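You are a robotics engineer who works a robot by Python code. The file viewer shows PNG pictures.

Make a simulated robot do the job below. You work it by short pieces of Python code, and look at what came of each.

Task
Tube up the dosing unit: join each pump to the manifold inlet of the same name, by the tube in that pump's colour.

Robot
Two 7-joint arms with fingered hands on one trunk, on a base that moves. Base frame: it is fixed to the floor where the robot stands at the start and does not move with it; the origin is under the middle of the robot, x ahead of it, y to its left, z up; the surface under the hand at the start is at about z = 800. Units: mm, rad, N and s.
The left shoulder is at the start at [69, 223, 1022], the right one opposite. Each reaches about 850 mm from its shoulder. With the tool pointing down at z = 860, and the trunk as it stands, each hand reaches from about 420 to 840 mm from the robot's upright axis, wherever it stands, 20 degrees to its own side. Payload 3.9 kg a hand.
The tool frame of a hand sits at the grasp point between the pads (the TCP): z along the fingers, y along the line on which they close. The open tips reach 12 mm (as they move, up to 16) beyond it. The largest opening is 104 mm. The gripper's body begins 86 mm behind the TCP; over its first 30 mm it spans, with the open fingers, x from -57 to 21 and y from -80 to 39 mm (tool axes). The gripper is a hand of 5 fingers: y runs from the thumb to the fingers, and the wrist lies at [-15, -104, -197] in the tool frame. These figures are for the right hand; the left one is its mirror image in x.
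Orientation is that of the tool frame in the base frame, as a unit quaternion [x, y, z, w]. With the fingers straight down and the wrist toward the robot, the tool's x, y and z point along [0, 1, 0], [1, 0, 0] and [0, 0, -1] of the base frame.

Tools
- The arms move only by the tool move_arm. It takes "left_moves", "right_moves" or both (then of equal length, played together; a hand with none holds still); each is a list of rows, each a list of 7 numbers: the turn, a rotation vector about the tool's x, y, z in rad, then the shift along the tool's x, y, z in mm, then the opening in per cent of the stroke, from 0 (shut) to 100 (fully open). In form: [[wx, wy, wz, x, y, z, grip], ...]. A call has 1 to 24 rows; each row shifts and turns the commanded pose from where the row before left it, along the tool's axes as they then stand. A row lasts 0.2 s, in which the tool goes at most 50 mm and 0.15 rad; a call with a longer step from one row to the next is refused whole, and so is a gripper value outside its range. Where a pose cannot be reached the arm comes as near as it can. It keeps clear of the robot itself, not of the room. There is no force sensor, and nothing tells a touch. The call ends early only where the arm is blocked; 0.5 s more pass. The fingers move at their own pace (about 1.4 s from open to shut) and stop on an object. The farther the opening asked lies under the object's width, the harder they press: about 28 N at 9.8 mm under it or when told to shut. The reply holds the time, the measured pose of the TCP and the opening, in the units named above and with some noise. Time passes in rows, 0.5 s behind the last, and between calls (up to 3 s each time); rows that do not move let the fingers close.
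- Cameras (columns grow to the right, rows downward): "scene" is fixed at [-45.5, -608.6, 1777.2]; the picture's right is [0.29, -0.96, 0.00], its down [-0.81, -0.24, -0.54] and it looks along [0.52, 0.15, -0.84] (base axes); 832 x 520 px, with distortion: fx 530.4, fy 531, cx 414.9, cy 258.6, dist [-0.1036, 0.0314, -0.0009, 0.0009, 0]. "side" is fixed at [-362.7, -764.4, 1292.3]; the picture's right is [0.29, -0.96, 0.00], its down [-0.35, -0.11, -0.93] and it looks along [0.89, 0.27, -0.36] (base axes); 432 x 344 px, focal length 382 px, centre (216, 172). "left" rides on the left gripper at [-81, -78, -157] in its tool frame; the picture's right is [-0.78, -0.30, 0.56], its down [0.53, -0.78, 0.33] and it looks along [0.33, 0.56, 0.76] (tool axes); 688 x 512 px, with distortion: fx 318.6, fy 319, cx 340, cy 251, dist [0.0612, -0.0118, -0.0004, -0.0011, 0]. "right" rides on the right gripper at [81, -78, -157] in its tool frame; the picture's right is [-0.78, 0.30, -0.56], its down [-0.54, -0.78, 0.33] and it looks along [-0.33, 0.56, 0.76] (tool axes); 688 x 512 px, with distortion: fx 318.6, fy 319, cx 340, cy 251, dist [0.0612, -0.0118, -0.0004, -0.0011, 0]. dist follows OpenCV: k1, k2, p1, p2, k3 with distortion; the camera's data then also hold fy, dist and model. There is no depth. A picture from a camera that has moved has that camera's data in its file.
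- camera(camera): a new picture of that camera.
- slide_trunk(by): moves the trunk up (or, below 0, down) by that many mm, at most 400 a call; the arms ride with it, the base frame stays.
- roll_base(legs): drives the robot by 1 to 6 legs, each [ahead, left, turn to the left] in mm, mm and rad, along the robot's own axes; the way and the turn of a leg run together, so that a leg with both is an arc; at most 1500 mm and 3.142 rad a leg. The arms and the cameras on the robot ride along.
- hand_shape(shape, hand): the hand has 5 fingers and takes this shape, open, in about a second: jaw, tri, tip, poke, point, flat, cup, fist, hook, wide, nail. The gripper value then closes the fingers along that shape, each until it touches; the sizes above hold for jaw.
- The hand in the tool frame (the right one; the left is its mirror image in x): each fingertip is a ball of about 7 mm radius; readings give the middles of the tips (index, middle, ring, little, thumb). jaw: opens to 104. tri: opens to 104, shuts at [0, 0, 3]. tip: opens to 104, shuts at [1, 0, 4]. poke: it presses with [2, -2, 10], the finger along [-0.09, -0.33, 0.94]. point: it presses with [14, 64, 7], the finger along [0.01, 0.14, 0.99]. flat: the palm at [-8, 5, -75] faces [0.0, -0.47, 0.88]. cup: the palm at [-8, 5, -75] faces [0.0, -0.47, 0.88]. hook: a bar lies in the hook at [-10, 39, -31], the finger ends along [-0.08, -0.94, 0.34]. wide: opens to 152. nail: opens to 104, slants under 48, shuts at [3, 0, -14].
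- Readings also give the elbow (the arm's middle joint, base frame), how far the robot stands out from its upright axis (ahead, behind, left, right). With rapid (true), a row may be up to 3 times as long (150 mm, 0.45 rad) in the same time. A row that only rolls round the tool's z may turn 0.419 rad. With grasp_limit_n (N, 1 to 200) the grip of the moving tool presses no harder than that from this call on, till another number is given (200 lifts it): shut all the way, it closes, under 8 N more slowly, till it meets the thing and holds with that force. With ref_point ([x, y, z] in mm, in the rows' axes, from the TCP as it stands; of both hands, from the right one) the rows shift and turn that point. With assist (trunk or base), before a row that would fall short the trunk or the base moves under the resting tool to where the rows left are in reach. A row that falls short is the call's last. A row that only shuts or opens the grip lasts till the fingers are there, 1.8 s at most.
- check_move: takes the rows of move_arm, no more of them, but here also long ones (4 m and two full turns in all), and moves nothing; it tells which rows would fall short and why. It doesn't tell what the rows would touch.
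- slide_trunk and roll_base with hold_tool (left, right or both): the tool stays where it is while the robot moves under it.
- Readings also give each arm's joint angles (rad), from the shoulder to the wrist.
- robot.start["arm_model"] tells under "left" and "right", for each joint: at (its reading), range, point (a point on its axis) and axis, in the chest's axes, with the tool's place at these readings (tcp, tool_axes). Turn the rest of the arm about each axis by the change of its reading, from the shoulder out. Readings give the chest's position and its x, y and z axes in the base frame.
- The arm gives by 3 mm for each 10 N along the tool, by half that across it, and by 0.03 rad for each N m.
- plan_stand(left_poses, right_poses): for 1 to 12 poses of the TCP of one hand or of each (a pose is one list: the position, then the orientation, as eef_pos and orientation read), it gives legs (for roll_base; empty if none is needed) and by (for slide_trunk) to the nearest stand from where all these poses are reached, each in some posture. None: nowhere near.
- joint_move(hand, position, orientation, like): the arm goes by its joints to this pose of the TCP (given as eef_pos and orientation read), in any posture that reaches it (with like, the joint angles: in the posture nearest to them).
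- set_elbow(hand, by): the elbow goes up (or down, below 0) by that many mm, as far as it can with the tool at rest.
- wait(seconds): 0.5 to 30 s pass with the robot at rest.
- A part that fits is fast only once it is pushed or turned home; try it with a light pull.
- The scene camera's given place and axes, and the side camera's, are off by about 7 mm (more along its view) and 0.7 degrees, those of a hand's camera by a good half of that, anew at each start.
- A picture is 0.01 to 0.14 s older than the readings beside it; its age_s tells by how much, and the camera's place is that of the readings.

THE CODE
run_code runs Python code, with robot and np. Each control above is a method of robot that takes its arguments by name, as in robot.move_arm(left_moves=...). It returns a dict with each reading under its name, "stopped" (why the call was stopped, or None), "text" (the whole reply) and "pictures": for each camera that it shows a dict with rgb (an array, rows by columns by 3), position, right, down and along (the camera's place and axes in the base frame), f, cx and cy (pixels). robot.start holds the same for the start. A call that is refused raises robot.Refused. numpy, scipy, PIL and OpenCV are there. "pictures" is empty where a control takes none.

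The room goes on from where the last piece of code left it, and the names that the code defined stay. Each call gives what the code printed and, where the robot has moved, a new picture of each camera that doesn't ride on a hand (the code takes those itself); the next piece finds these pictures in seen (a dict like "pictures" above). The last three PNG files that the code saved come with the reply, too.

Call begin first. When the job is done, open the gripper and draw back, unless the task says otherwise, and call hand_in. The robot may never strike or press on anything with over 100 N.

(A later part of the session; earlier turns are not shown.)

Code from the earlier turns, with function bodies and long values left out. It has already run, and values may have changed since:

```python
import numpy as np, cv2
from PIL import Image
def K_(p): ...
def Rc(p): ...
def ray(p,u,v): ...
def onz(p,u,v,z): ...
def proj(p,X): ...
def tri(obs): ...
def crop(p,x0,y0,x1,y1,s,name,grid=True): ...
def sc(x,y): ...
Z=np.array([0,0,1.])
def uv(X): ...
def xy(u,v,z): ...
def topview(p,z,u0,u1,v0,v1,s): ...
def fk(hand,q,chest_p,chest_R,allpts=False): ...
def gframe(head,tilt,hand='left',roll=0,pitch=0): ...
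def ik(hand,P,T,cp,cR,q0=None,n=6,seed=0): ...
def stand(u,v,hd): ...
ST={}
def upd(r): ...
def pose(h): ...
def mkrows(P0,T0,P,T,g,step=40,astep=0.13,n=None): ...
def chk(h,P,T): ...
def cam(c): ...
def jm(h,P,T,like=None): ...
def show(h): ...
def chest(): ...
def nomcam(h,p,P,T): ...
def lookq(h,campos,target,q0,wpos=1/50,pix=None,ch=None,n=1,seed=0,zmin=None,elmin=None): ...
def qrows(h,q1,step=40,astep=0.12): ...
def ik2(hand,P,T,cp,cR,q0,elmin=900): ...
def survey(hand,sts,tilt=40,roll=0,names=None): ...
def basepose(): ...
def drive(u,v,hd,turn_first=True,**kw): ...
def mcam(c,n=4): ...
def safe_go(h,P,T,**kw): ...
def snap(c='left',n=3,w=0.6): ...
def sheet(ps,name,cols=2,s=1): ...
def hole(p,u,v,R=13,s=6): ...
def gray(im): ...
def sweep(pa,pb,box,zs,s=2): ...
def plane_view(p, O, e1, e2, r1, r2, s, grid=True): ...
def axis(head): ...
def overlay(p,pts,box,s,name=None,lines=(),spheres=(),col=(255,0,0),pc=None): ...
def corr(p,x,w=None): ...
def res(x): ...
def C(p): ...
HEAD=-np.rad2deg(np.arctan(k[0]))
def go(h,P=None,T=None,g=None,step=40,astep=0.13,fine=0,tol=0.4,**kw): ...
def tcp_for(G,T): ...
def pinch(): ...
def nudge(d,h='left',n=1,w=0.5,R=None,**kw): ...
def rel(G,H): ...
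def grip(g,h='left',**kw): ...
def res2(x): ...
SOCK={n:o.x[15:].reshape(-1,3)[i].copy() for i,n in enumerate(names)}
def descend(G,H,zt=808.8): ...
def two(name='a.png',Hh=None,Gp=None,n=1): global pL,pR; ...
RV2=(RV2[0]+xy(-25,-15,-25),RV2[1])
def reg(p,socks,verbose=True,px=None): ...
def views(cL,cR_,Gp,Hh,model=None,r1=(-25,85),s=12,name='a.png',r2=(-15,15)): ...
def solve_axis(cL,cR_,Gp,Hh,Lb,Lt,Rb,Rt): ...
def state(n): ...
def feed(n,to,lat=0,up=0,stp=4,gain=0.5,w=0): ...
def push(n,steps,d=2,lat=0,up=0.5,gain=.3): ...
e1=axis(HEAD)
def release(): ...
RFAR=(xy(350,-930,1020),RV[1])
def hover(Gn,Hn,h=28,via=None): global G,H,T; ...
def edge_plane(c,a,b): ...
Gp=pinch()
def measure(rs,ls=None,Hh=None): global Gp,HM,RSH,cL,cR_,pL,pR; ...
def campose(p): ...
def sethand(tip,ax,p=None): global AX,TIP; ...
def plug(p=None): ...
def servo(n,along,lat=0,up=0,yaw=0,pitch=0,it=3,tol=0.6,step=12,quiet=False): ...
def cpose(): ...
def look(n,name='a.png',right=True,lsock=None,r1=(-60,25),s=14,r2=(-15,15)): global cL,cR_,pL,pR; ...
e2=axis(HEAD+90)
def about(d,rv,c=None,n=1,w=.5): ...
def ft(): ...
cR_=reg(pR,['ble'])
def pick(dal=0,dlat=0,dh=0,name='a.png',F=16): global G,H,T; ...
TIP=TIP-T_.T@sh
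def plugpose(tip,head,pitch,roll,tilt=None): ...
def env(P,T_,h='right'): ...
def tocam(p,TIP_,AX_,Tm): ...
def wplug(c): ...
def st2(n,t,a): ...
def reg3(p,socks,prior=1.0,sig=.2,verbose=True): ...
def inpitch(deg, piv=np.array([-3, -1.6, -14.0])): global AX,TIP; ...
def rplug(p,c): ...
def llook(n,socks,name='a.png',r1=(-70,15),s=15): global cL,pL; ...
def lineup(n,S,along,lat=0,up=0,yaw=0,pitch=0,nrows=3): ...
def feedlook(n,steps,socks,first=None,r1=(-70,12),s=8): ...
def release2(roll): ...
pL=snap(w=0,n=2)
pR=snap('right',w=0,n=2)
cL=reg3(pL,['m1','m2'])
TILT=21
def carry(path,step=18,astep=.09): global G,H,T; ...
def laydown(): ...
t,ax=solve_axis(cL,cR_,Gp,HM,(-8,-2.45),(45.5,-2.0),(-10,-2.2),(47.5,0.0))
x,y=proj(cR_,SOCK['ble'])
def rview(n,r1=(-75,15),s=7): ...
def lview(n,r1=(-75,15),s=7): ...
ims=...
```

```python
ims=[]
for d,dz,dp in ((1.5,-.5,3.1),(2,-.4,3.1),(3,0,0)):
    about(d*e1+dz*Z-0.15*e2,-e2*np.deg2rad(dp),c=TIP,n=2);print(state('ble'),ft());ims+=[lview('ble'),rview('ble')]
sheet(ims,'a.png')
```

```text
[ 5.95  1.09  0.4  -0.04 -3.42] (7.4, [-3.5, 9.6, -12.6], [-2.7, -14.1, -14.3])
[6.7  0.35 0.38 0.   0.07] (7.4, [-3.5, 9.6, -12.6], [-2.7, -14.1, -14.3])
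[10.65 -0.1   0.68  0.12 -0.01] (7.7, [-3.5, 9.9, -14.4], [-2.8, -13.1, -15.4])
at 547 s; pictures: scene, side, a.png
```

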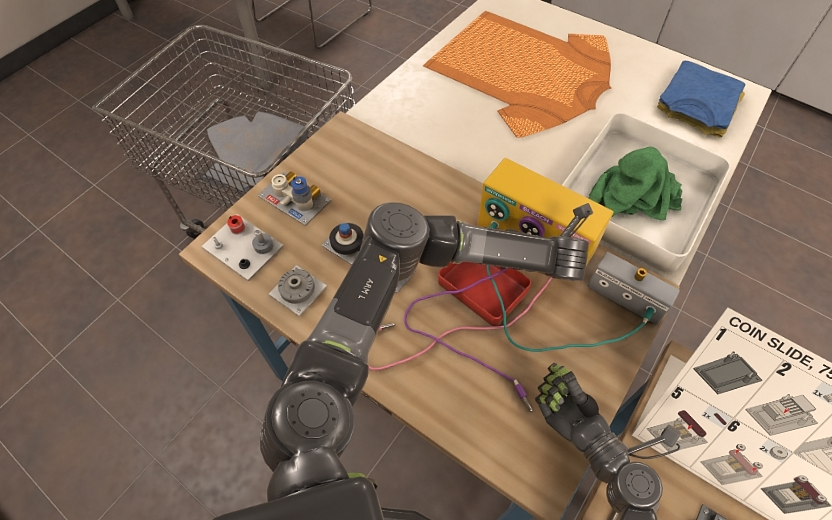

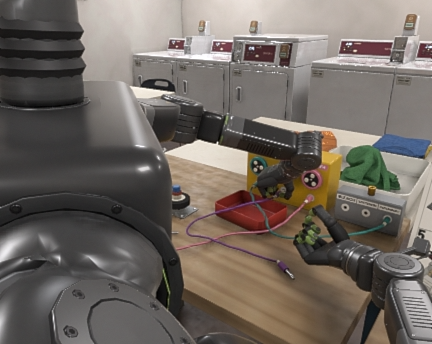

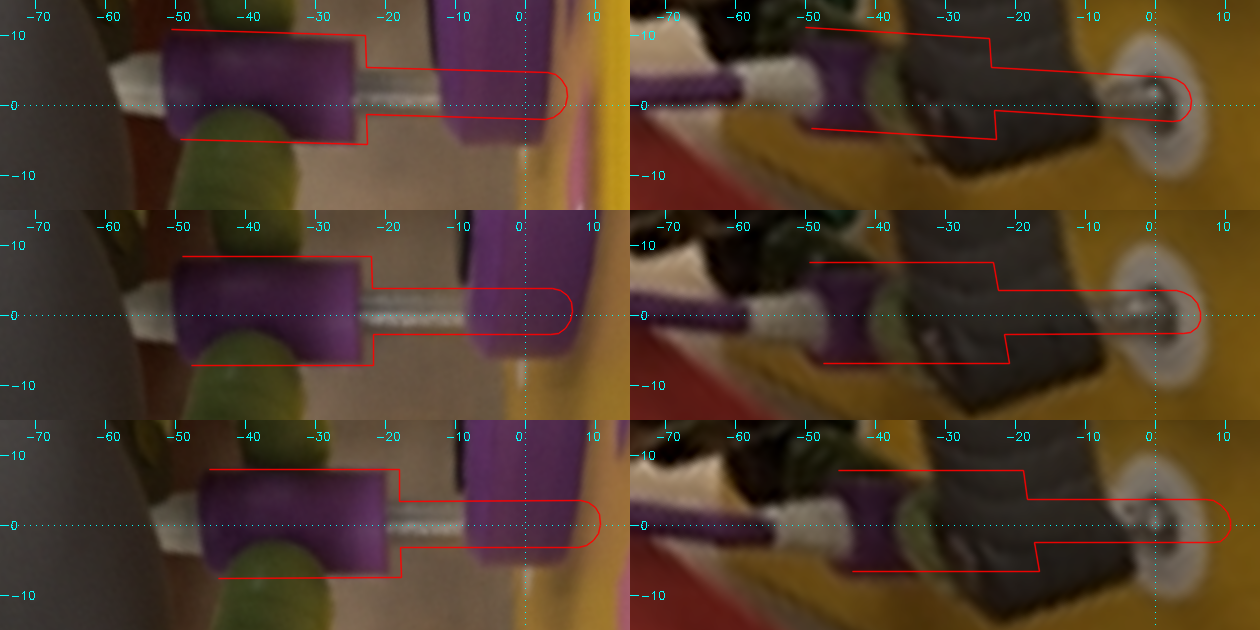

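```python
ims=[]
for i,d in enumerate((3,3,3,3,3,3)):
    r=nudge(d*e1+(0.4*Z if i==0 else 0));print(state('ble'),ft())
    if i%2: ims+=[lview('ble'),rview('ble')]
    if r.get('stopped') or ST['left_grip_width']<4: break
sheet(ims,'a.png')
```

```text
[12.45  0.59  0.81  0.21  0.07] (6.8, [-8.9, 10.1, -13.4], [-3.6, -13.0, -15.9])
[14.55  0.36  0.74  0.04  0.  ] (7.1, [-3.0, 9.5, -13.3], [-2.4, -12.9, -16.6])
[18.2  -0.52 -0.22  0.11  0.02] (6.7, [-3.0, 9.5, -13.3], [-3.1, -12.5, -15.1])
[20.51 -0.14  1.51  0.04  0.01] (6.7, [-3.7, 8.9, -13.3], [-2.1, -12.8, -15.5])
[22.07 -0.19  0.52  0.15 -0.01] (6.9, [-3.7, 8.9, -13.3], [-2.1, -12.8, -15.5])
[23.92  0.4   0.48  0.06  0.02] (7.8, [-4.2, 9.6, -13.9], [-2.1, -12.8, -15.5])
at 555 s; pictures: scene, side, a.png
```

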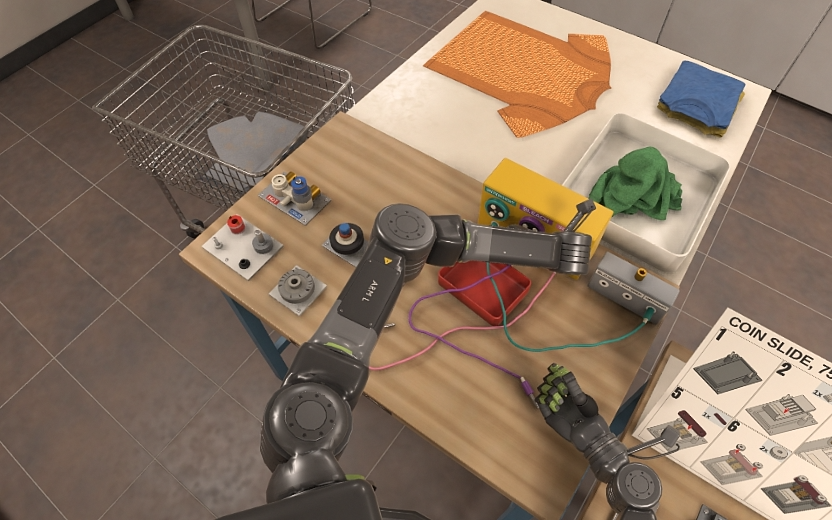

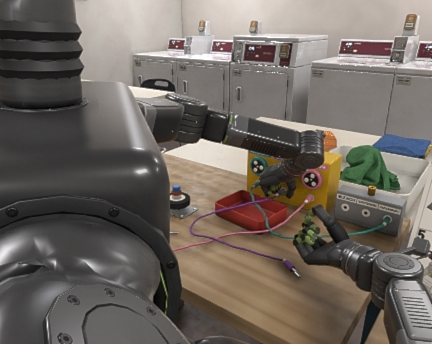

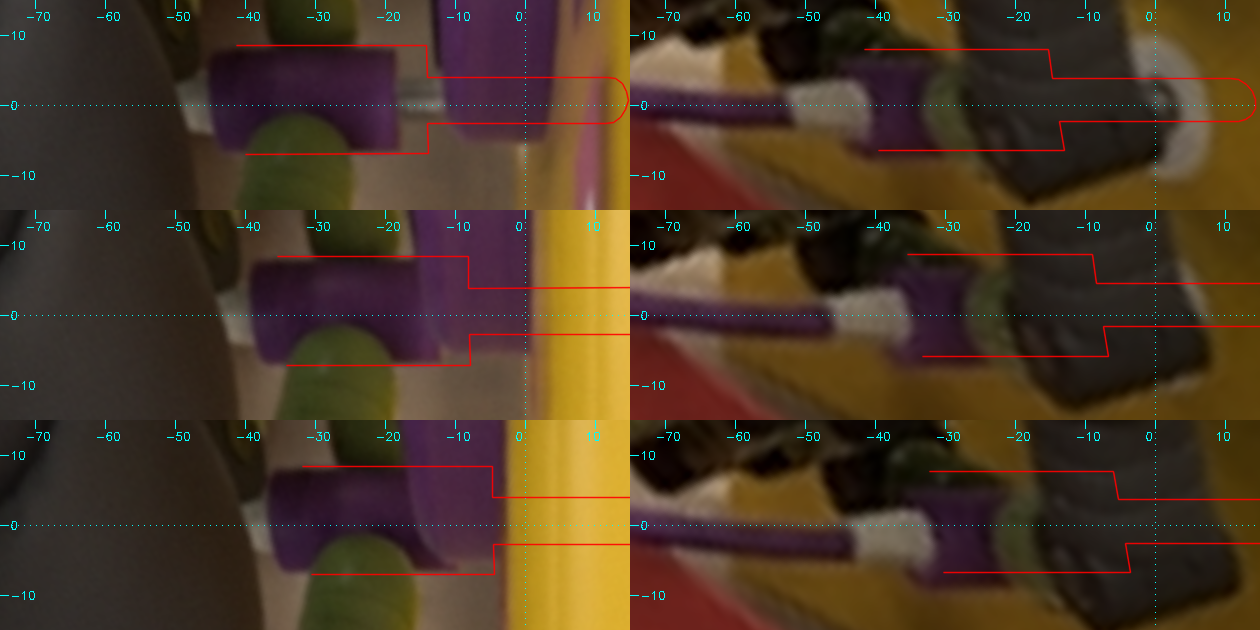

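```python
ims=[]
for i,d in enumerate((3,3,2.5,2)):
    r=nudge(d*e1+(0.5*Z if i==0 else 0));print(state('ble'),ft())
    ims+=[lview('ble'),rview('ble')]
    if r.get('stopped') or ST['left_grip_width']<4: break
sheet(ims,'a.png')
```

```text
[27.6  -0.01  0.7  -0.01  0.01] (7.7, [-4.2, 9.6, -13.9], [-2.1, -12.8, -15.5])
[31.05 -0.15  1.4   0.    0.01] (7.7, [-4.2, 9.6, -13.9], [-2.1, -12.8, -15.5])
[32.63  0.27  1.52  0.04 -0.02] (7.7, [-4.2, 9.6, -13.9], [-2.1, -12.8, -15.5])
[33.71  0.68  0.71  0.02  0.07] (7.7, [-4.2, 9.6, -13.9], [-3.1, -12.5, -16.1])
at 559 s; pictures: scene, side, a.png
```

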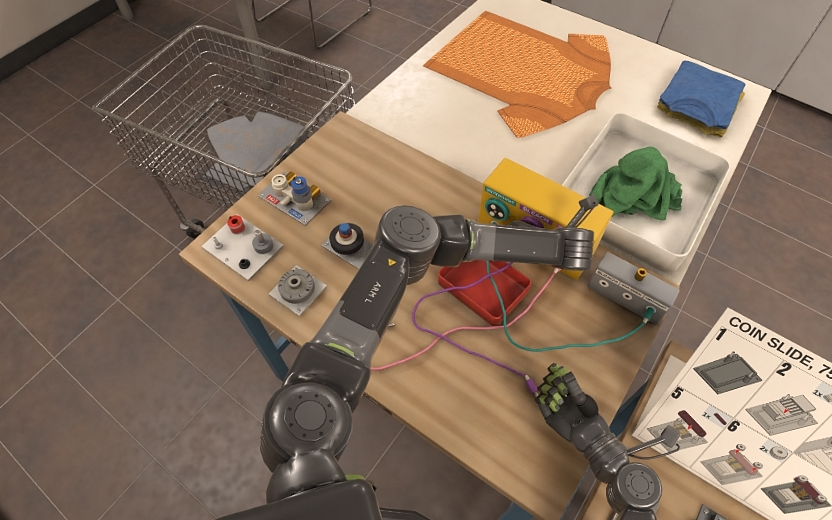

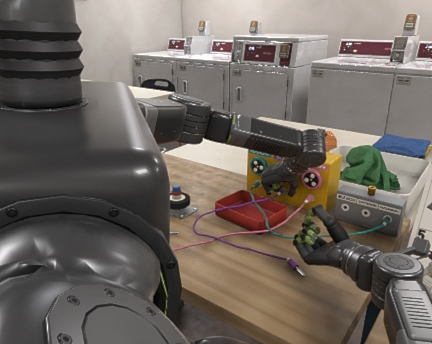

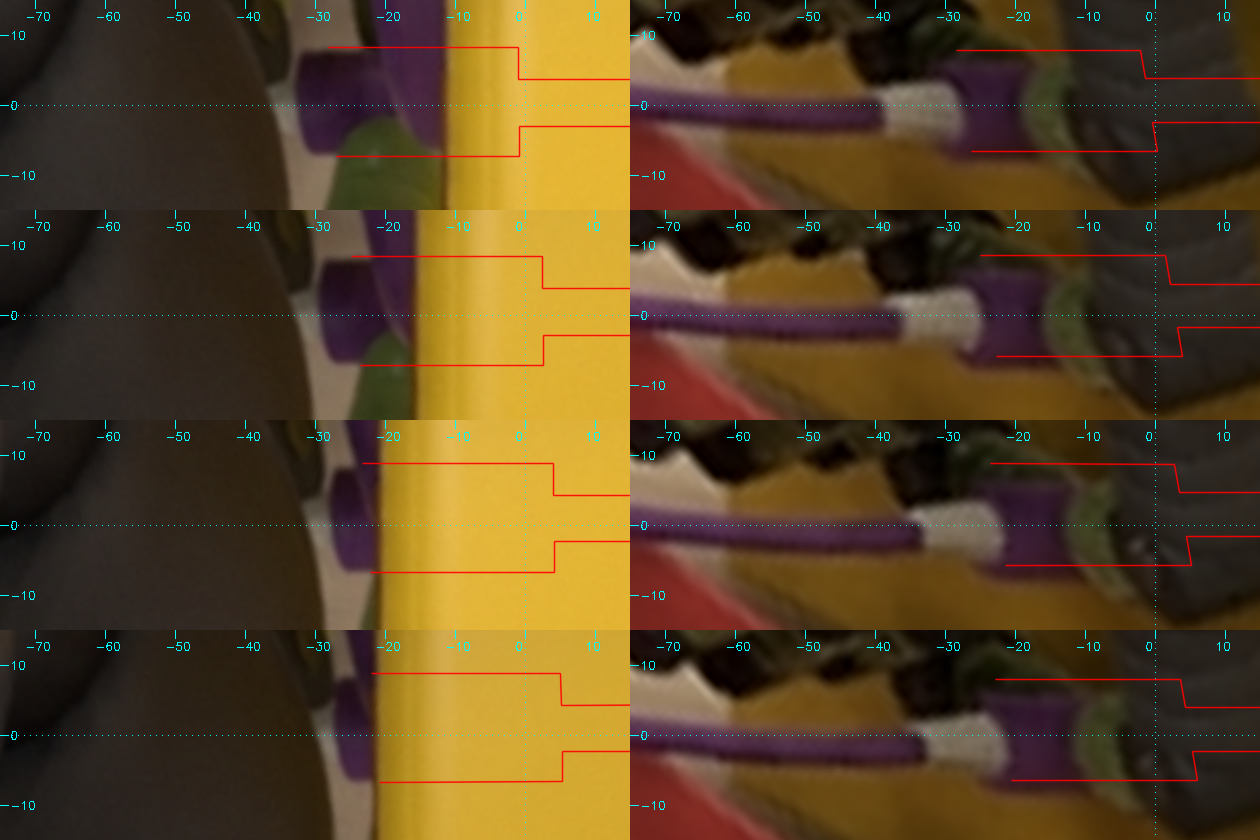

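```python
ims=[]
for d in (-5.5,-2.5,6.5,-4):
    r=nudge(d*e1);print(state('ble'),ft());ims+=[rview('ble')]
release2(0);upd(robot.wait(seconds=.6))
ims+=[rview('ble'),lview('ble')]
sheet(ims,'a.png')
pL=snap(w=0,n=1);pR=snap('right',w=0,n=2);Image.fromarray(np.hstack([pL['rgb'],pR['rgb']])).save('b.png')
```

```text
[32.65  0.19  0.36  0.09  0.02] (7.4, [-4.2, 9.6, -13.9], [-3.6, -12.9, -15.3])
[31.58  1.1   1.4   0.09  0.02] (7.3, [-4.2, 9.6, -13.9], [-3.6, -12.9, -15.3])
[33.47  0.3   0.27 -0.09  0.01] (7.8, [-4.2, 9.6, -13.9], [-4.1, -13.2, -16.4])
[32.77  0.51  0.25 -0.12  0.02] (7.5, [-4.2, 9.6, -13.9], [-4.1, -13.2, -16.4])
grip 28 29.3 [-2.0, 21.6, -13.8] [-2.8, -22.4, -15.1]
at 568 s; pictures: scene, side, a.png, b.png
```

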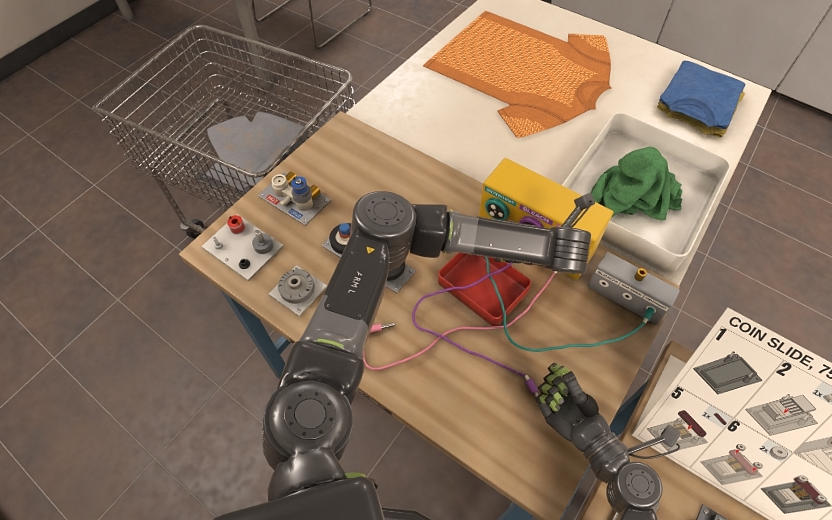

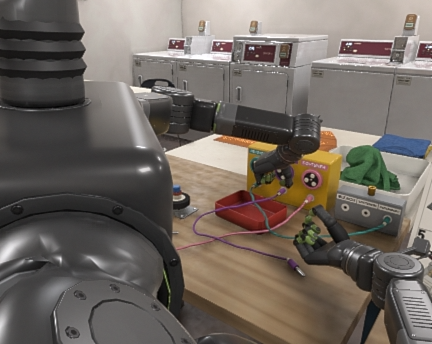

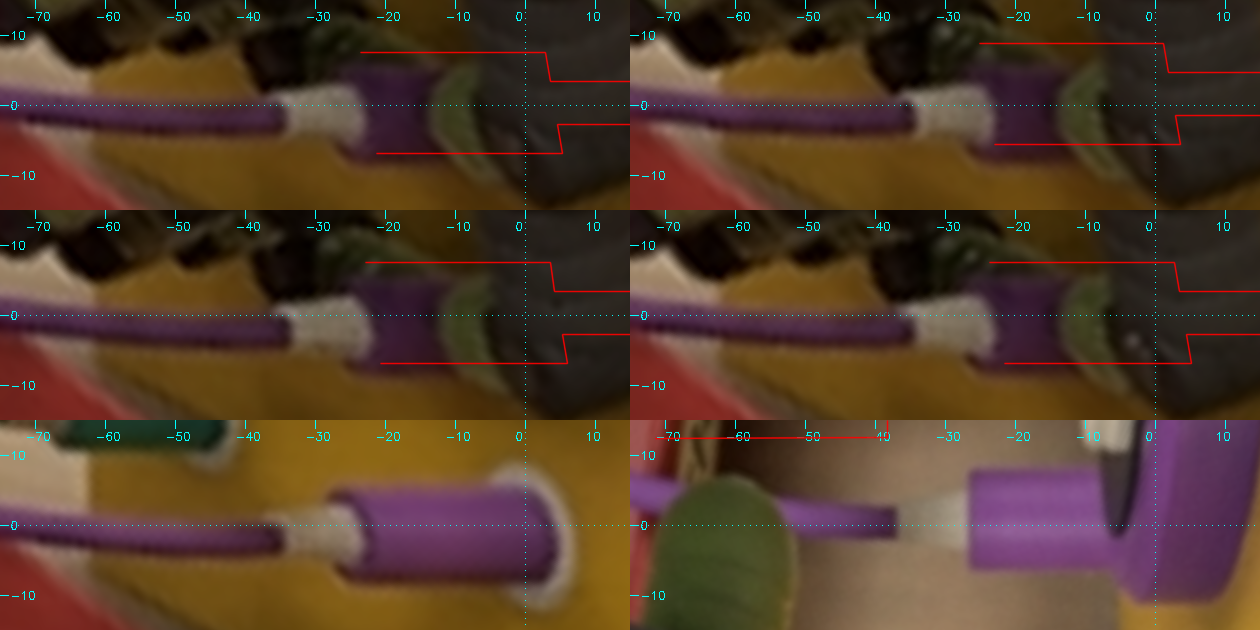

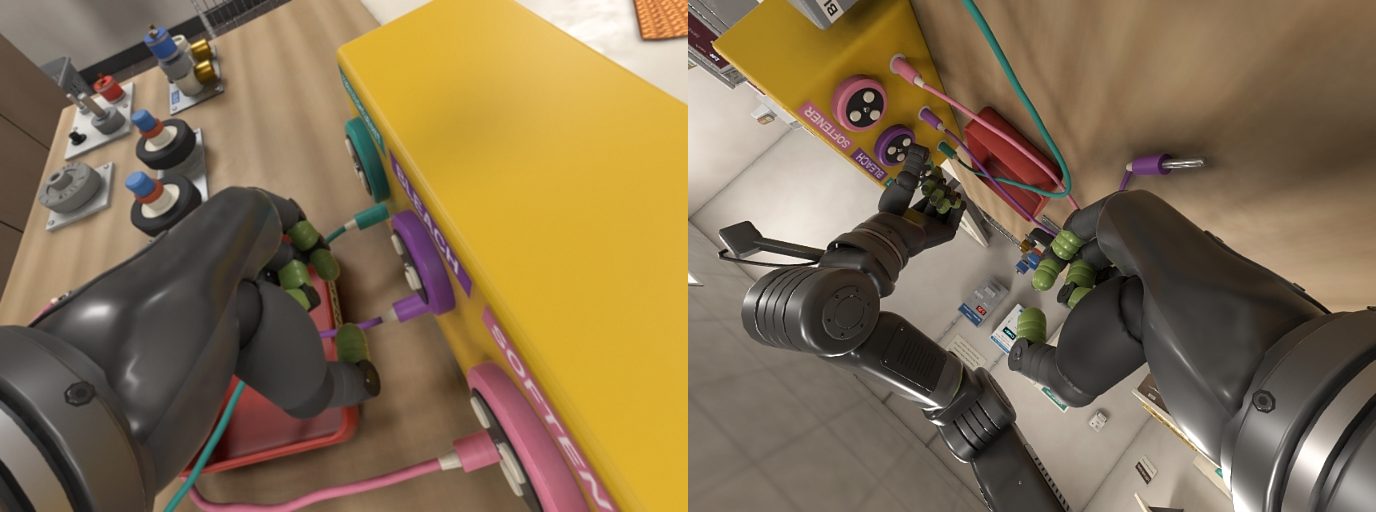

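```python
safe_go('right',xy(440,-720,965),RV2[1]);safe_go('right',RFAR[0],RFAR[1]);show('right')
H=-1
carry_open=lambda u_,v_,z_,hd,roll=0:safe_go('left',tcp_for(xy(u_,v_,z_),gframe(hd,TILT,roll=roll)),gframe(hd,TILT,roll=roll),step=30)
carry_open(700,-430,915,-15);carry_open(620,-470,920,-70);carry_open(570,-520,895,-120)
p=snap(n=1);Image.fromarray(p['rgb']).save('b.png')
Image.fromarray(topview(C(p),808,440,700,-700,-440,4)).save('a.png')
```

```text
right uvz [ 349.37 -932.07 1020.  ] q [1.08, 0.787, -1.047, 1.339, 2.512, -1.323, 1.052] elbow [  -40.33 -1051.27  1036.7 ] w 12.5
at 578 s; pictures: scene, side, b.png, a.png
```

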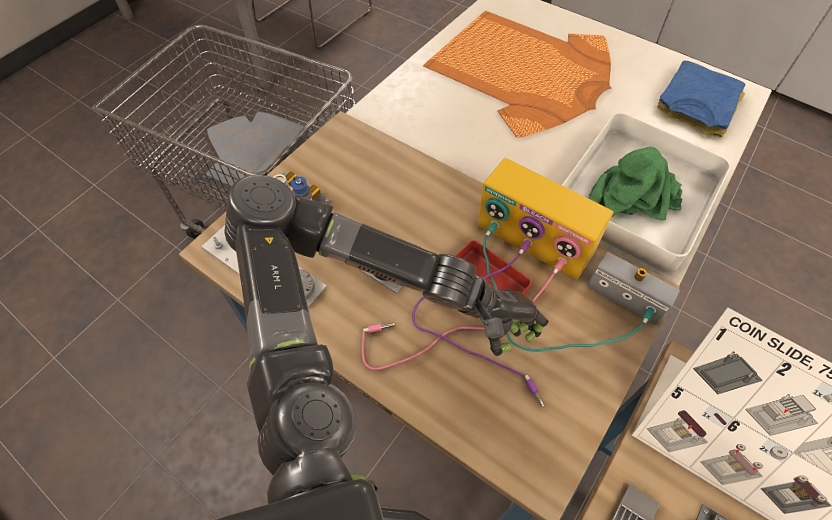

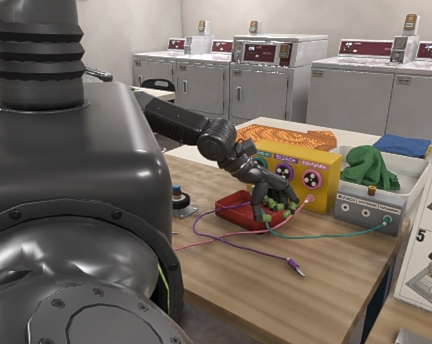

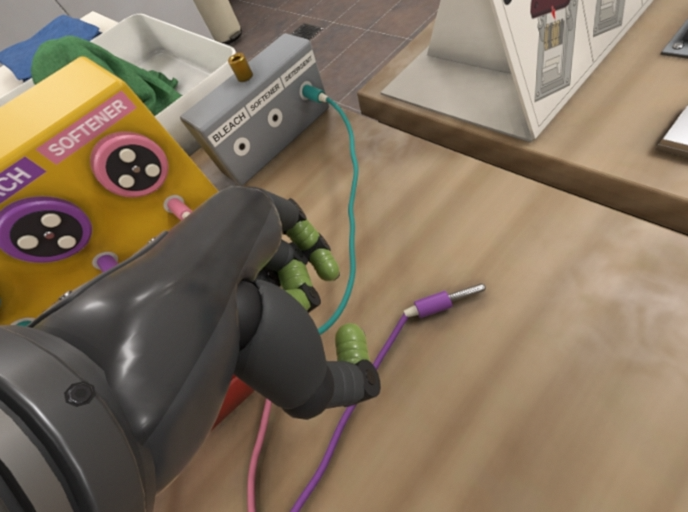

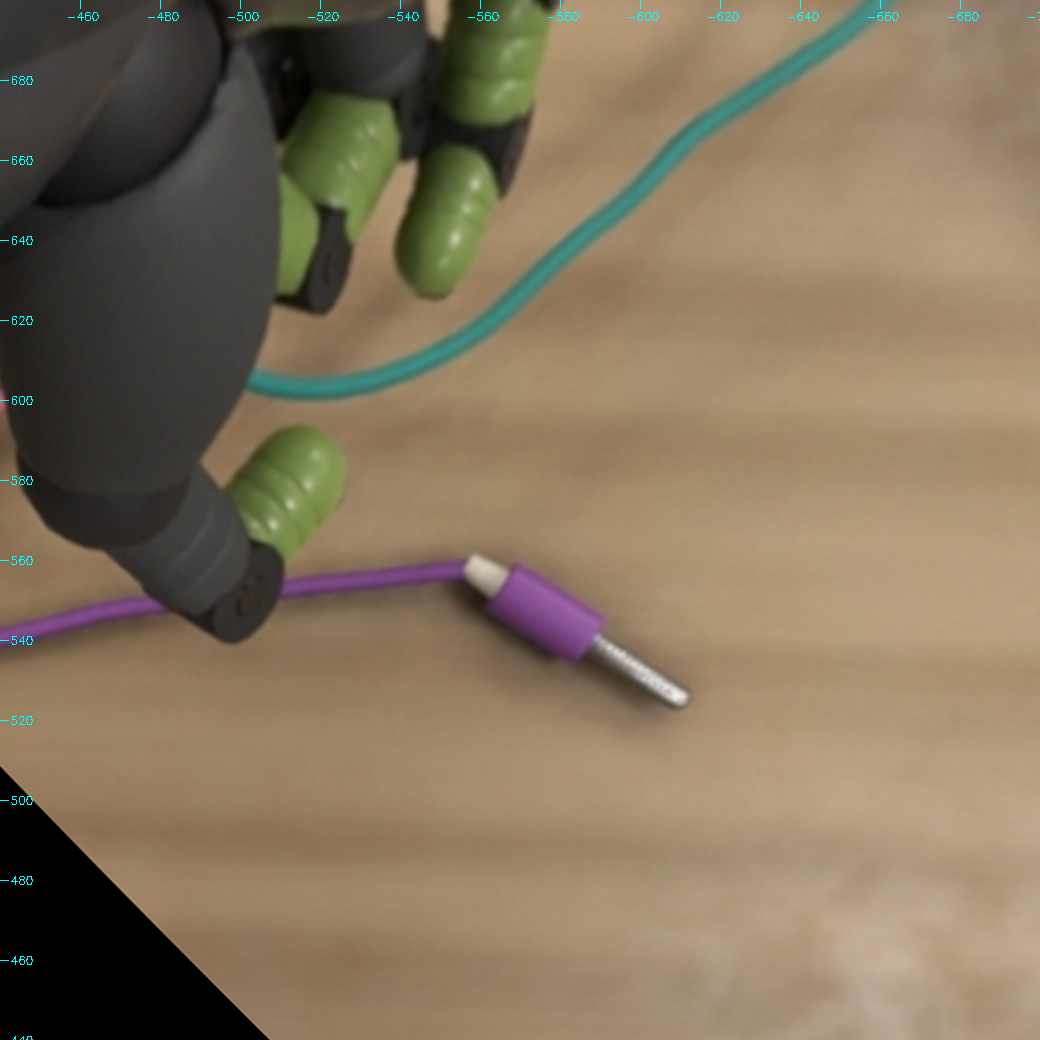

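```python
hover(xy(547.5,-575.2,808),-121.6,via=60)
```

```text
left uvz [ 546.91 -577.39  822.5 ] q [1.176, 1.433, -1.648, 2.145, 0.642, -0.574, 1.421] elbow [ 449.85 -177.9  1126.5 ] w 29.5
[-0.1   0.64 28.64]
at 580 s; pictures: scene, side, a.png
```

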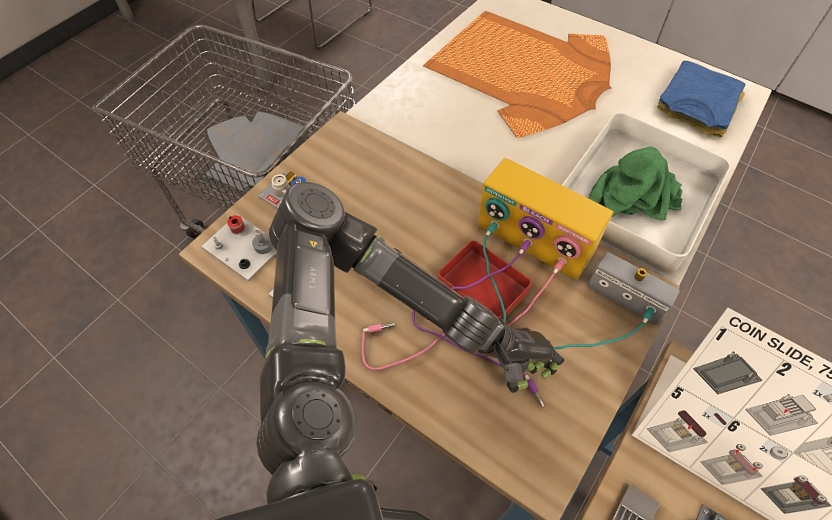

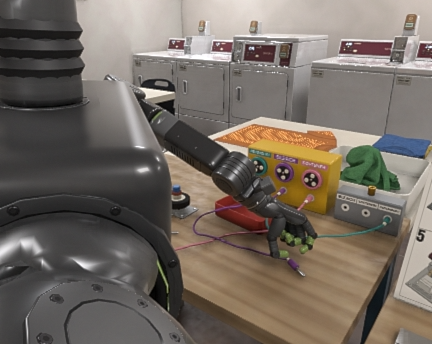

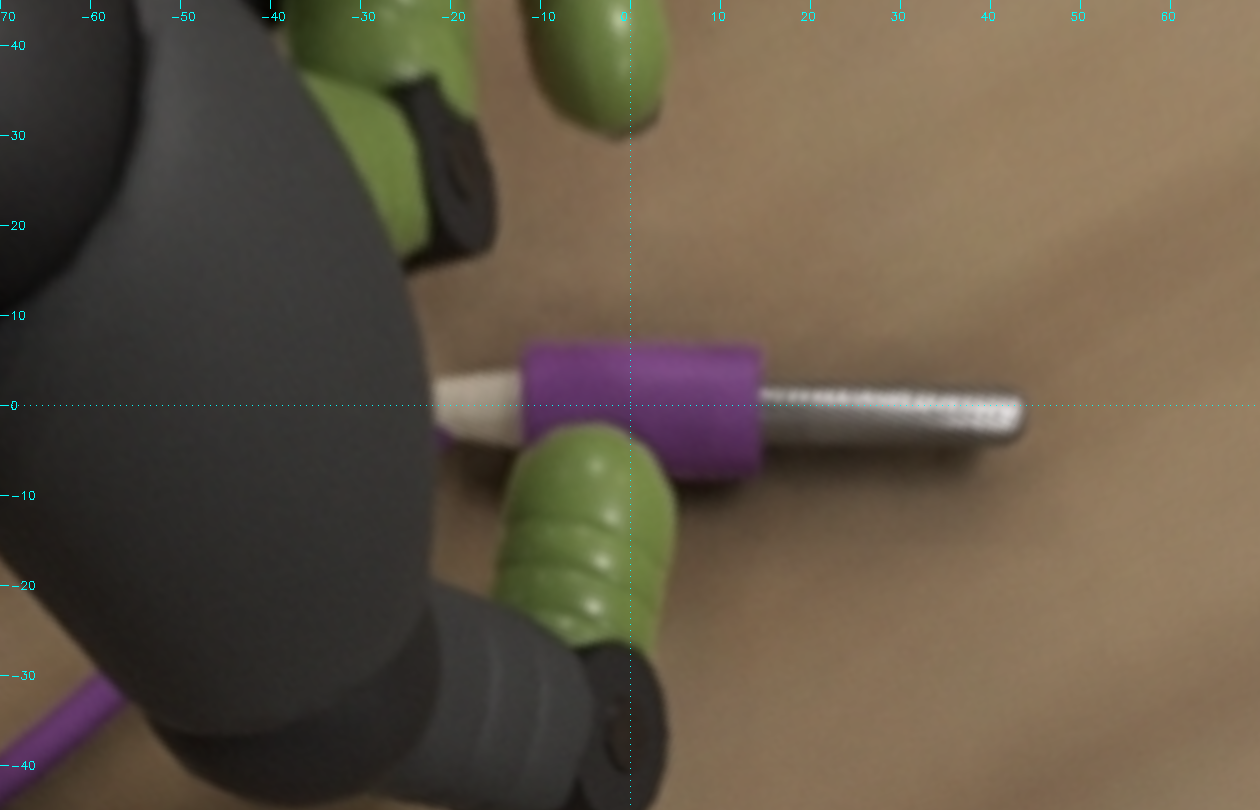

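```python
pick(-0.5,-0.7,-0.7)
```

```text
[-0.86  0.8   5.91]
[-0.63  0.37 -0.91] 30.1 [-2.0, 21.6, -13.8] [-1.3, -21.7, -16.7]
grip 0 9.5 [-3.2, 10.6, -14.2] [-2.5, -13.5, -15.0]
[-0.03  1.4  -1.  ] 8.6 [-4.0, 9.4, -13.8] [-2.5, -13.5, -15.0]
[-1.41  0.77 12.78] 7.8 [-2.3, 10.0, -13.7] [-2.5, -13.5, -15.0]
grip 0 7.2 [-2.3, 10.0, -13.7] [-2.5, -13.5, -15.0]
7.2 [-2.3, 10.0, -13.7] [-2.5, -13.5, -15.0]
at 590 s; pictures: scene, side, a.png
```

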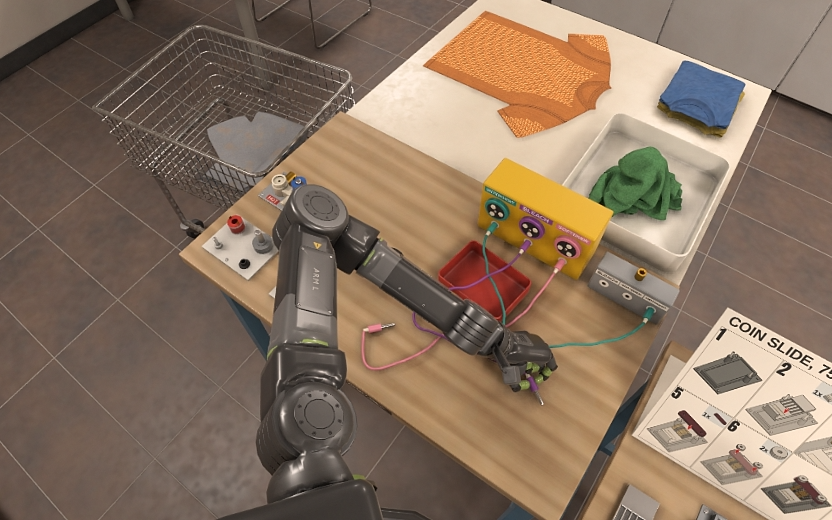

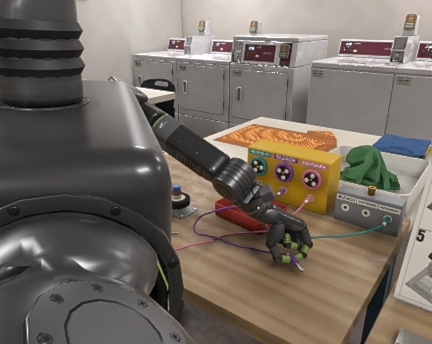

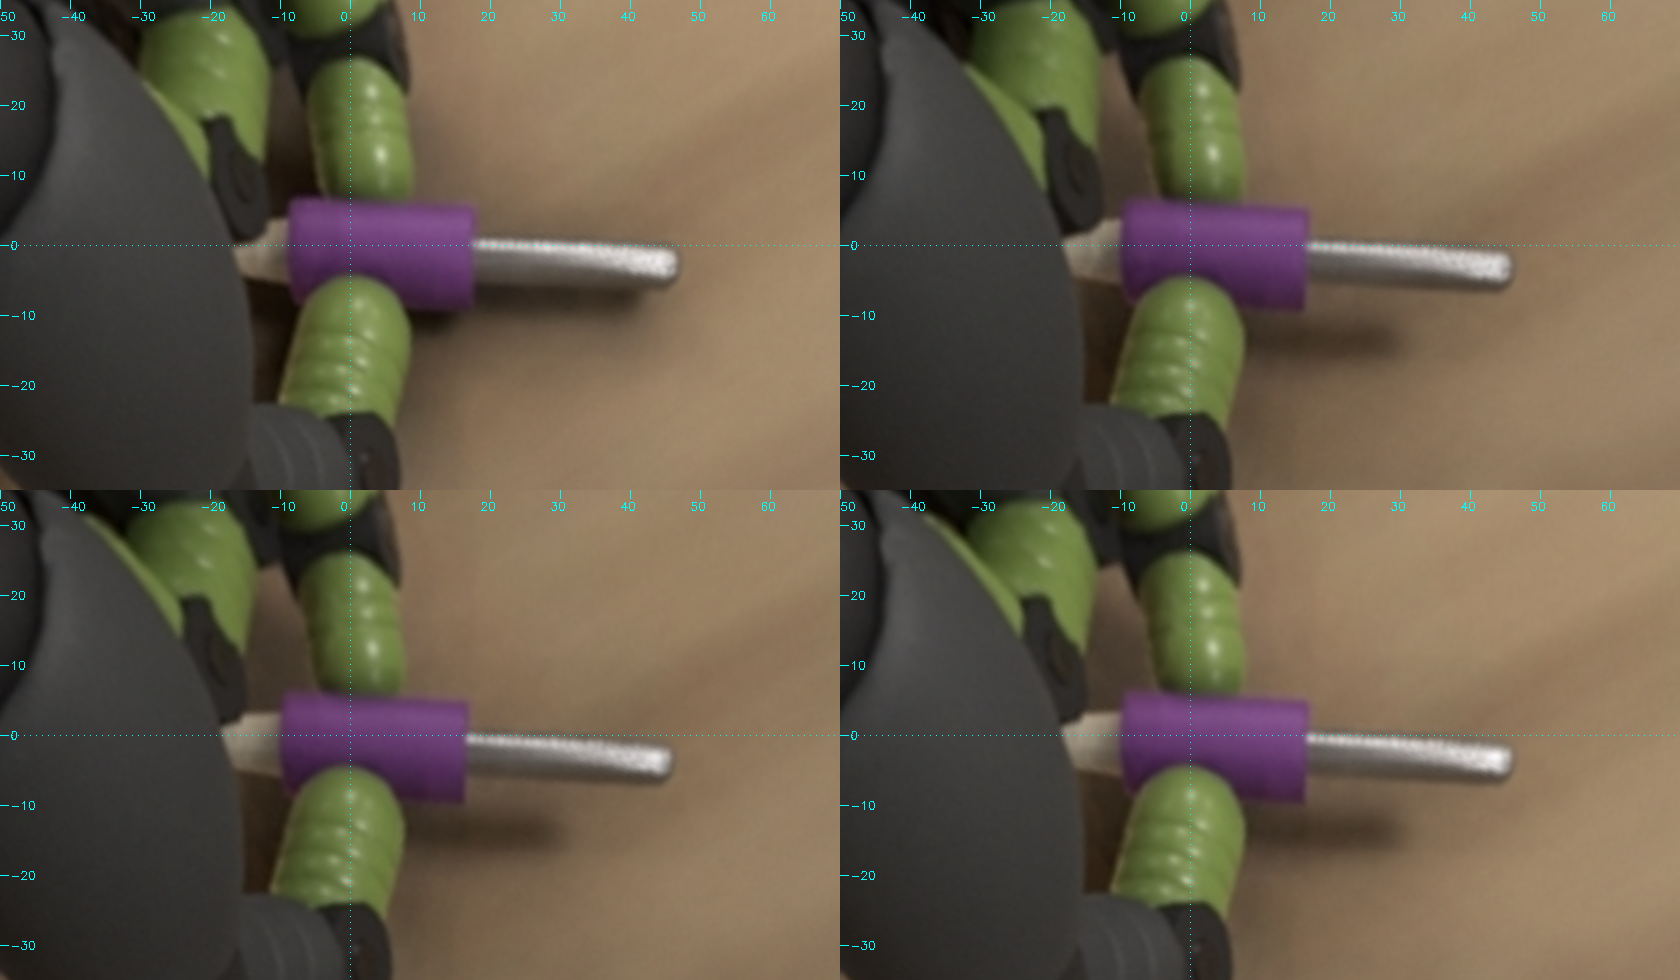

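```python
carry([(550,-580,870,-115),(620,-590,915,-75),(700,-590,900,-45),(728,-590,850,-35)])
upd(robot.wait(seconds=.6));p=snap(n=1,w=0);Image.fromarray(p['rgb']).save('b.png')
```

```text
[ 548.53 -580.41  872.55] 7.2
[ 619.84 -588.91  914.54] 7.2
[ 701.04 -588.56  898.25] 7.2
[ 727.58 -591.06  850.75] 7.2
at 598 s; pictures: scene, side, b.png
```

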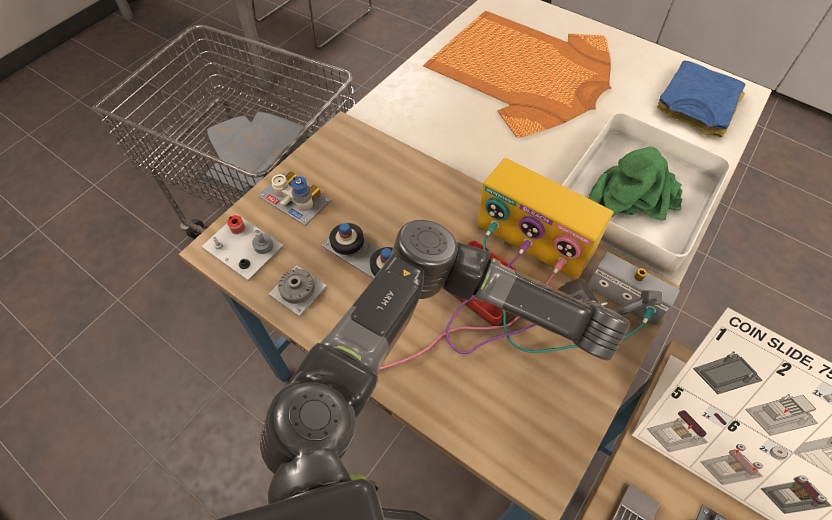

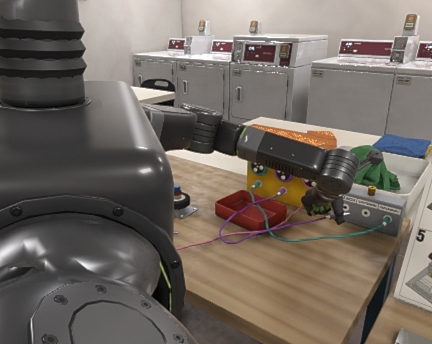

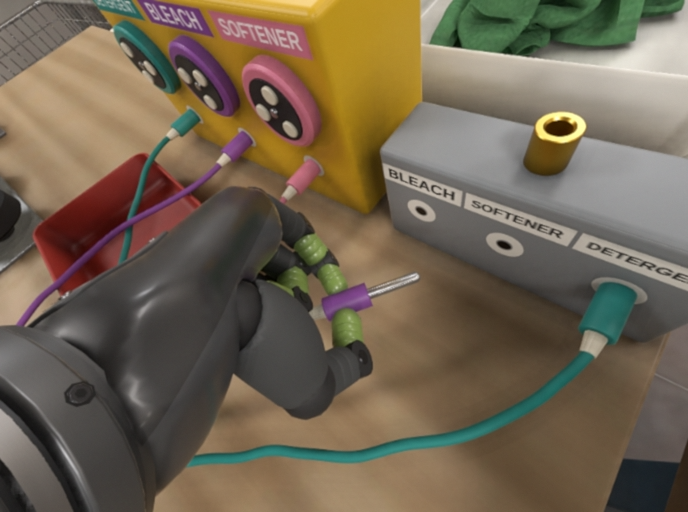

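```python
carry([(730,-588,825,-38)])
im=laydown();Image.fromarray(im).save('b.png')
nudge(Z*50,n=2,w=1.5)
p=snap(n=1,w=0);Image.fromarray(p['rgb']).save('c.png')
carry_open(640,-480,930,-50);carry_open(540,-330,900,-50)
ps=cam('scene');Image.fromarray(topview(ps,812,380,850,-740,-200,2)).save('a.png')
```

```text
[ 730.2  -587.05  825.23] 7.2
gap 5.382572445914207
[ 730.19 -588.03  808.03] (6.4, [-6.4, 8.0, -12.7], [-2.1, -13.4, -15.2])
grip 28 30.1 [-1.4, 22.1, -14.7] [-2.0, -22.9, -15.2]
NOT REACHABLE [ 541.42 -331.7   885.85] left hand would fall short: row 5 (row 5: joint 4 at its end (1 is at the shoulder); short by 13.0 mm and 0.0 rad; the last pose is in reach with the trunk moved by 50.0 mm; with assist the robot looks for a place from which the rows are in reach)
left fingert
at 610 s; pictures: scene, side, b.png, c.png, a.png
```

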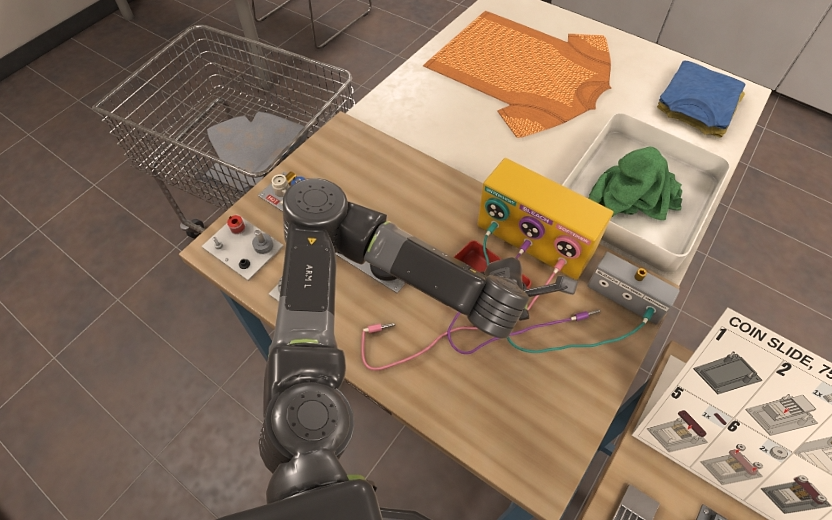

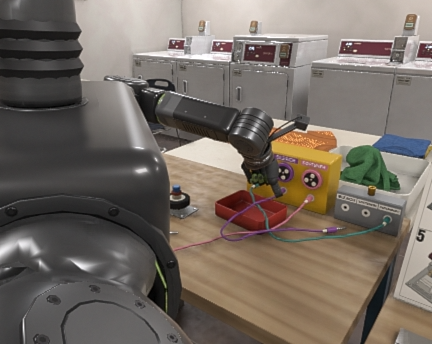

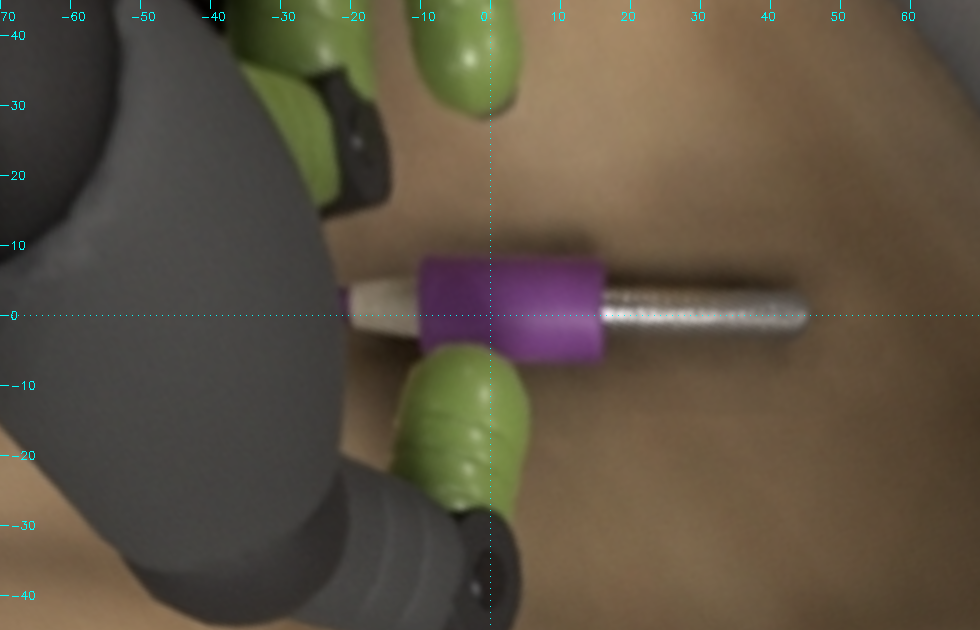

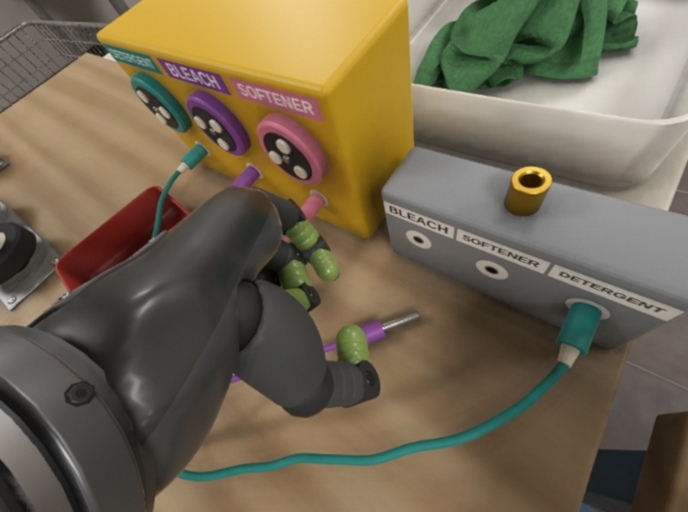

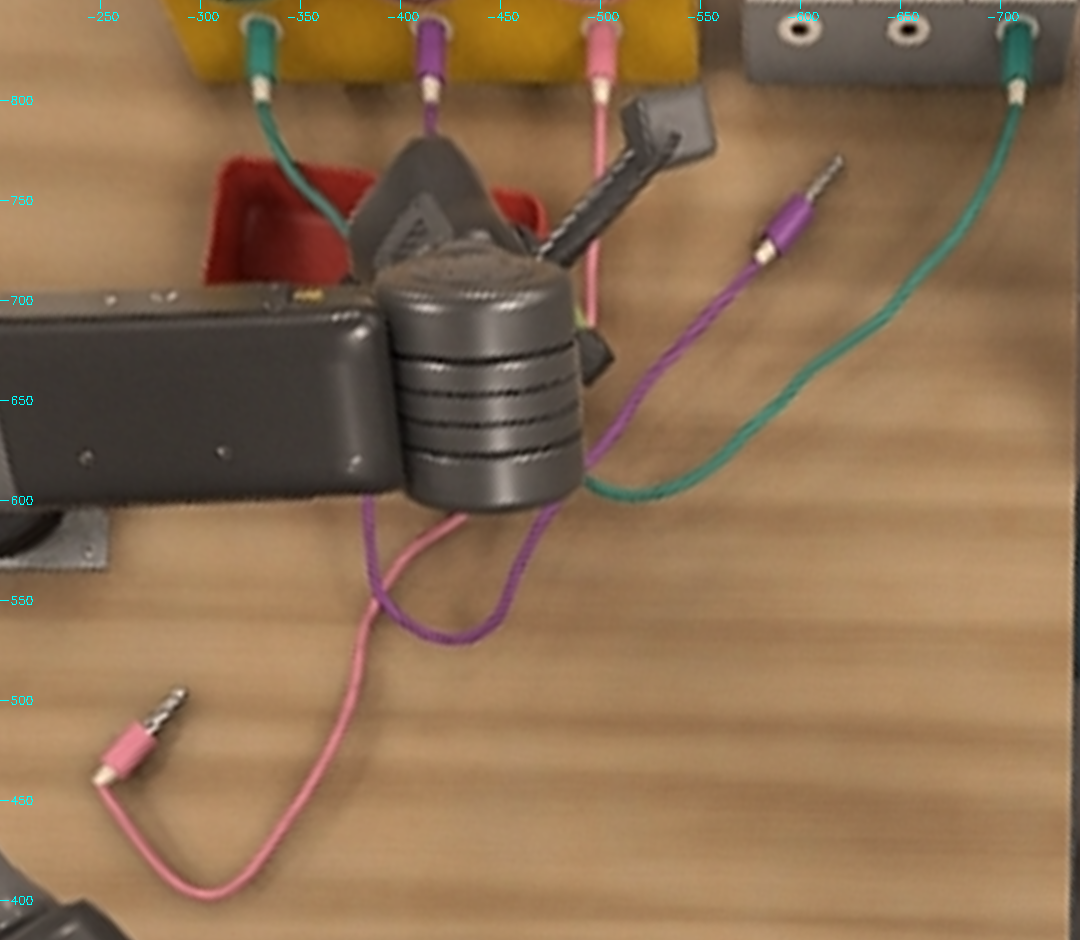

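```python
for (u_,v_,z_,hd) in [(560,-330,890,-75),(480,-262,866,-60),(480,-262,836,-42),(480,-262,808,-42),(480,-262,830,-60)]:
    T=gframe(hd,21);c=chk('left',tcp_for(xy(u_,v_,z_),T),T);print(u_,v_,z_,hd,'ok' if 'every row is in reach' in c['text'] else c['text'][:220])
```

```text
560 -330 890 -75 ok
480 -262 866 -60 left hand would fall short: row 5 (row 5: joint 4 at its end (1 is at the shoulder); short by 11.0 mm and 0.0 rad; another posture of the arm reaches the last pose; with assist the robot looks for a place from which the 
480 -262 836 -42 ok
480 -262 808 -42 ok
480 -262 830 -60 ok
at 610 s; pictures: scene, side
```

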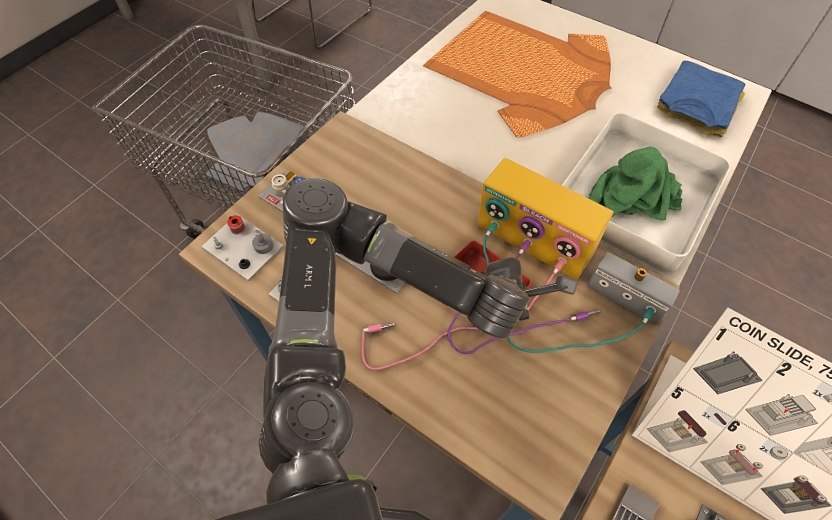

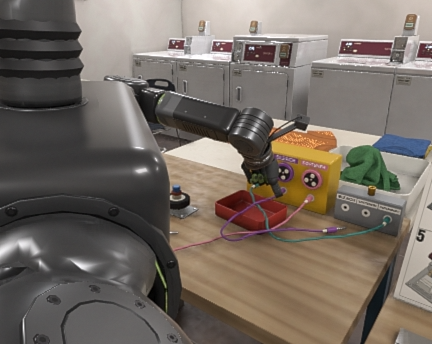

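```python
carry_open(560,-330,890,-80) and carry_open(485,-275,842,-75)
hover(xy(481,-261,808),-42)
```

```text
left uvz [ 482.5  -261.15  821.5 ] q [1.553, 2.265, -2.34, 2.494, 0.066, -1.138, 2.41] elbow [ 210.44  -65.84 1155.5 ] w 30.0
[-0.95  0.9  27.65]
at 616 s; pictures: scene, side, a.png
```

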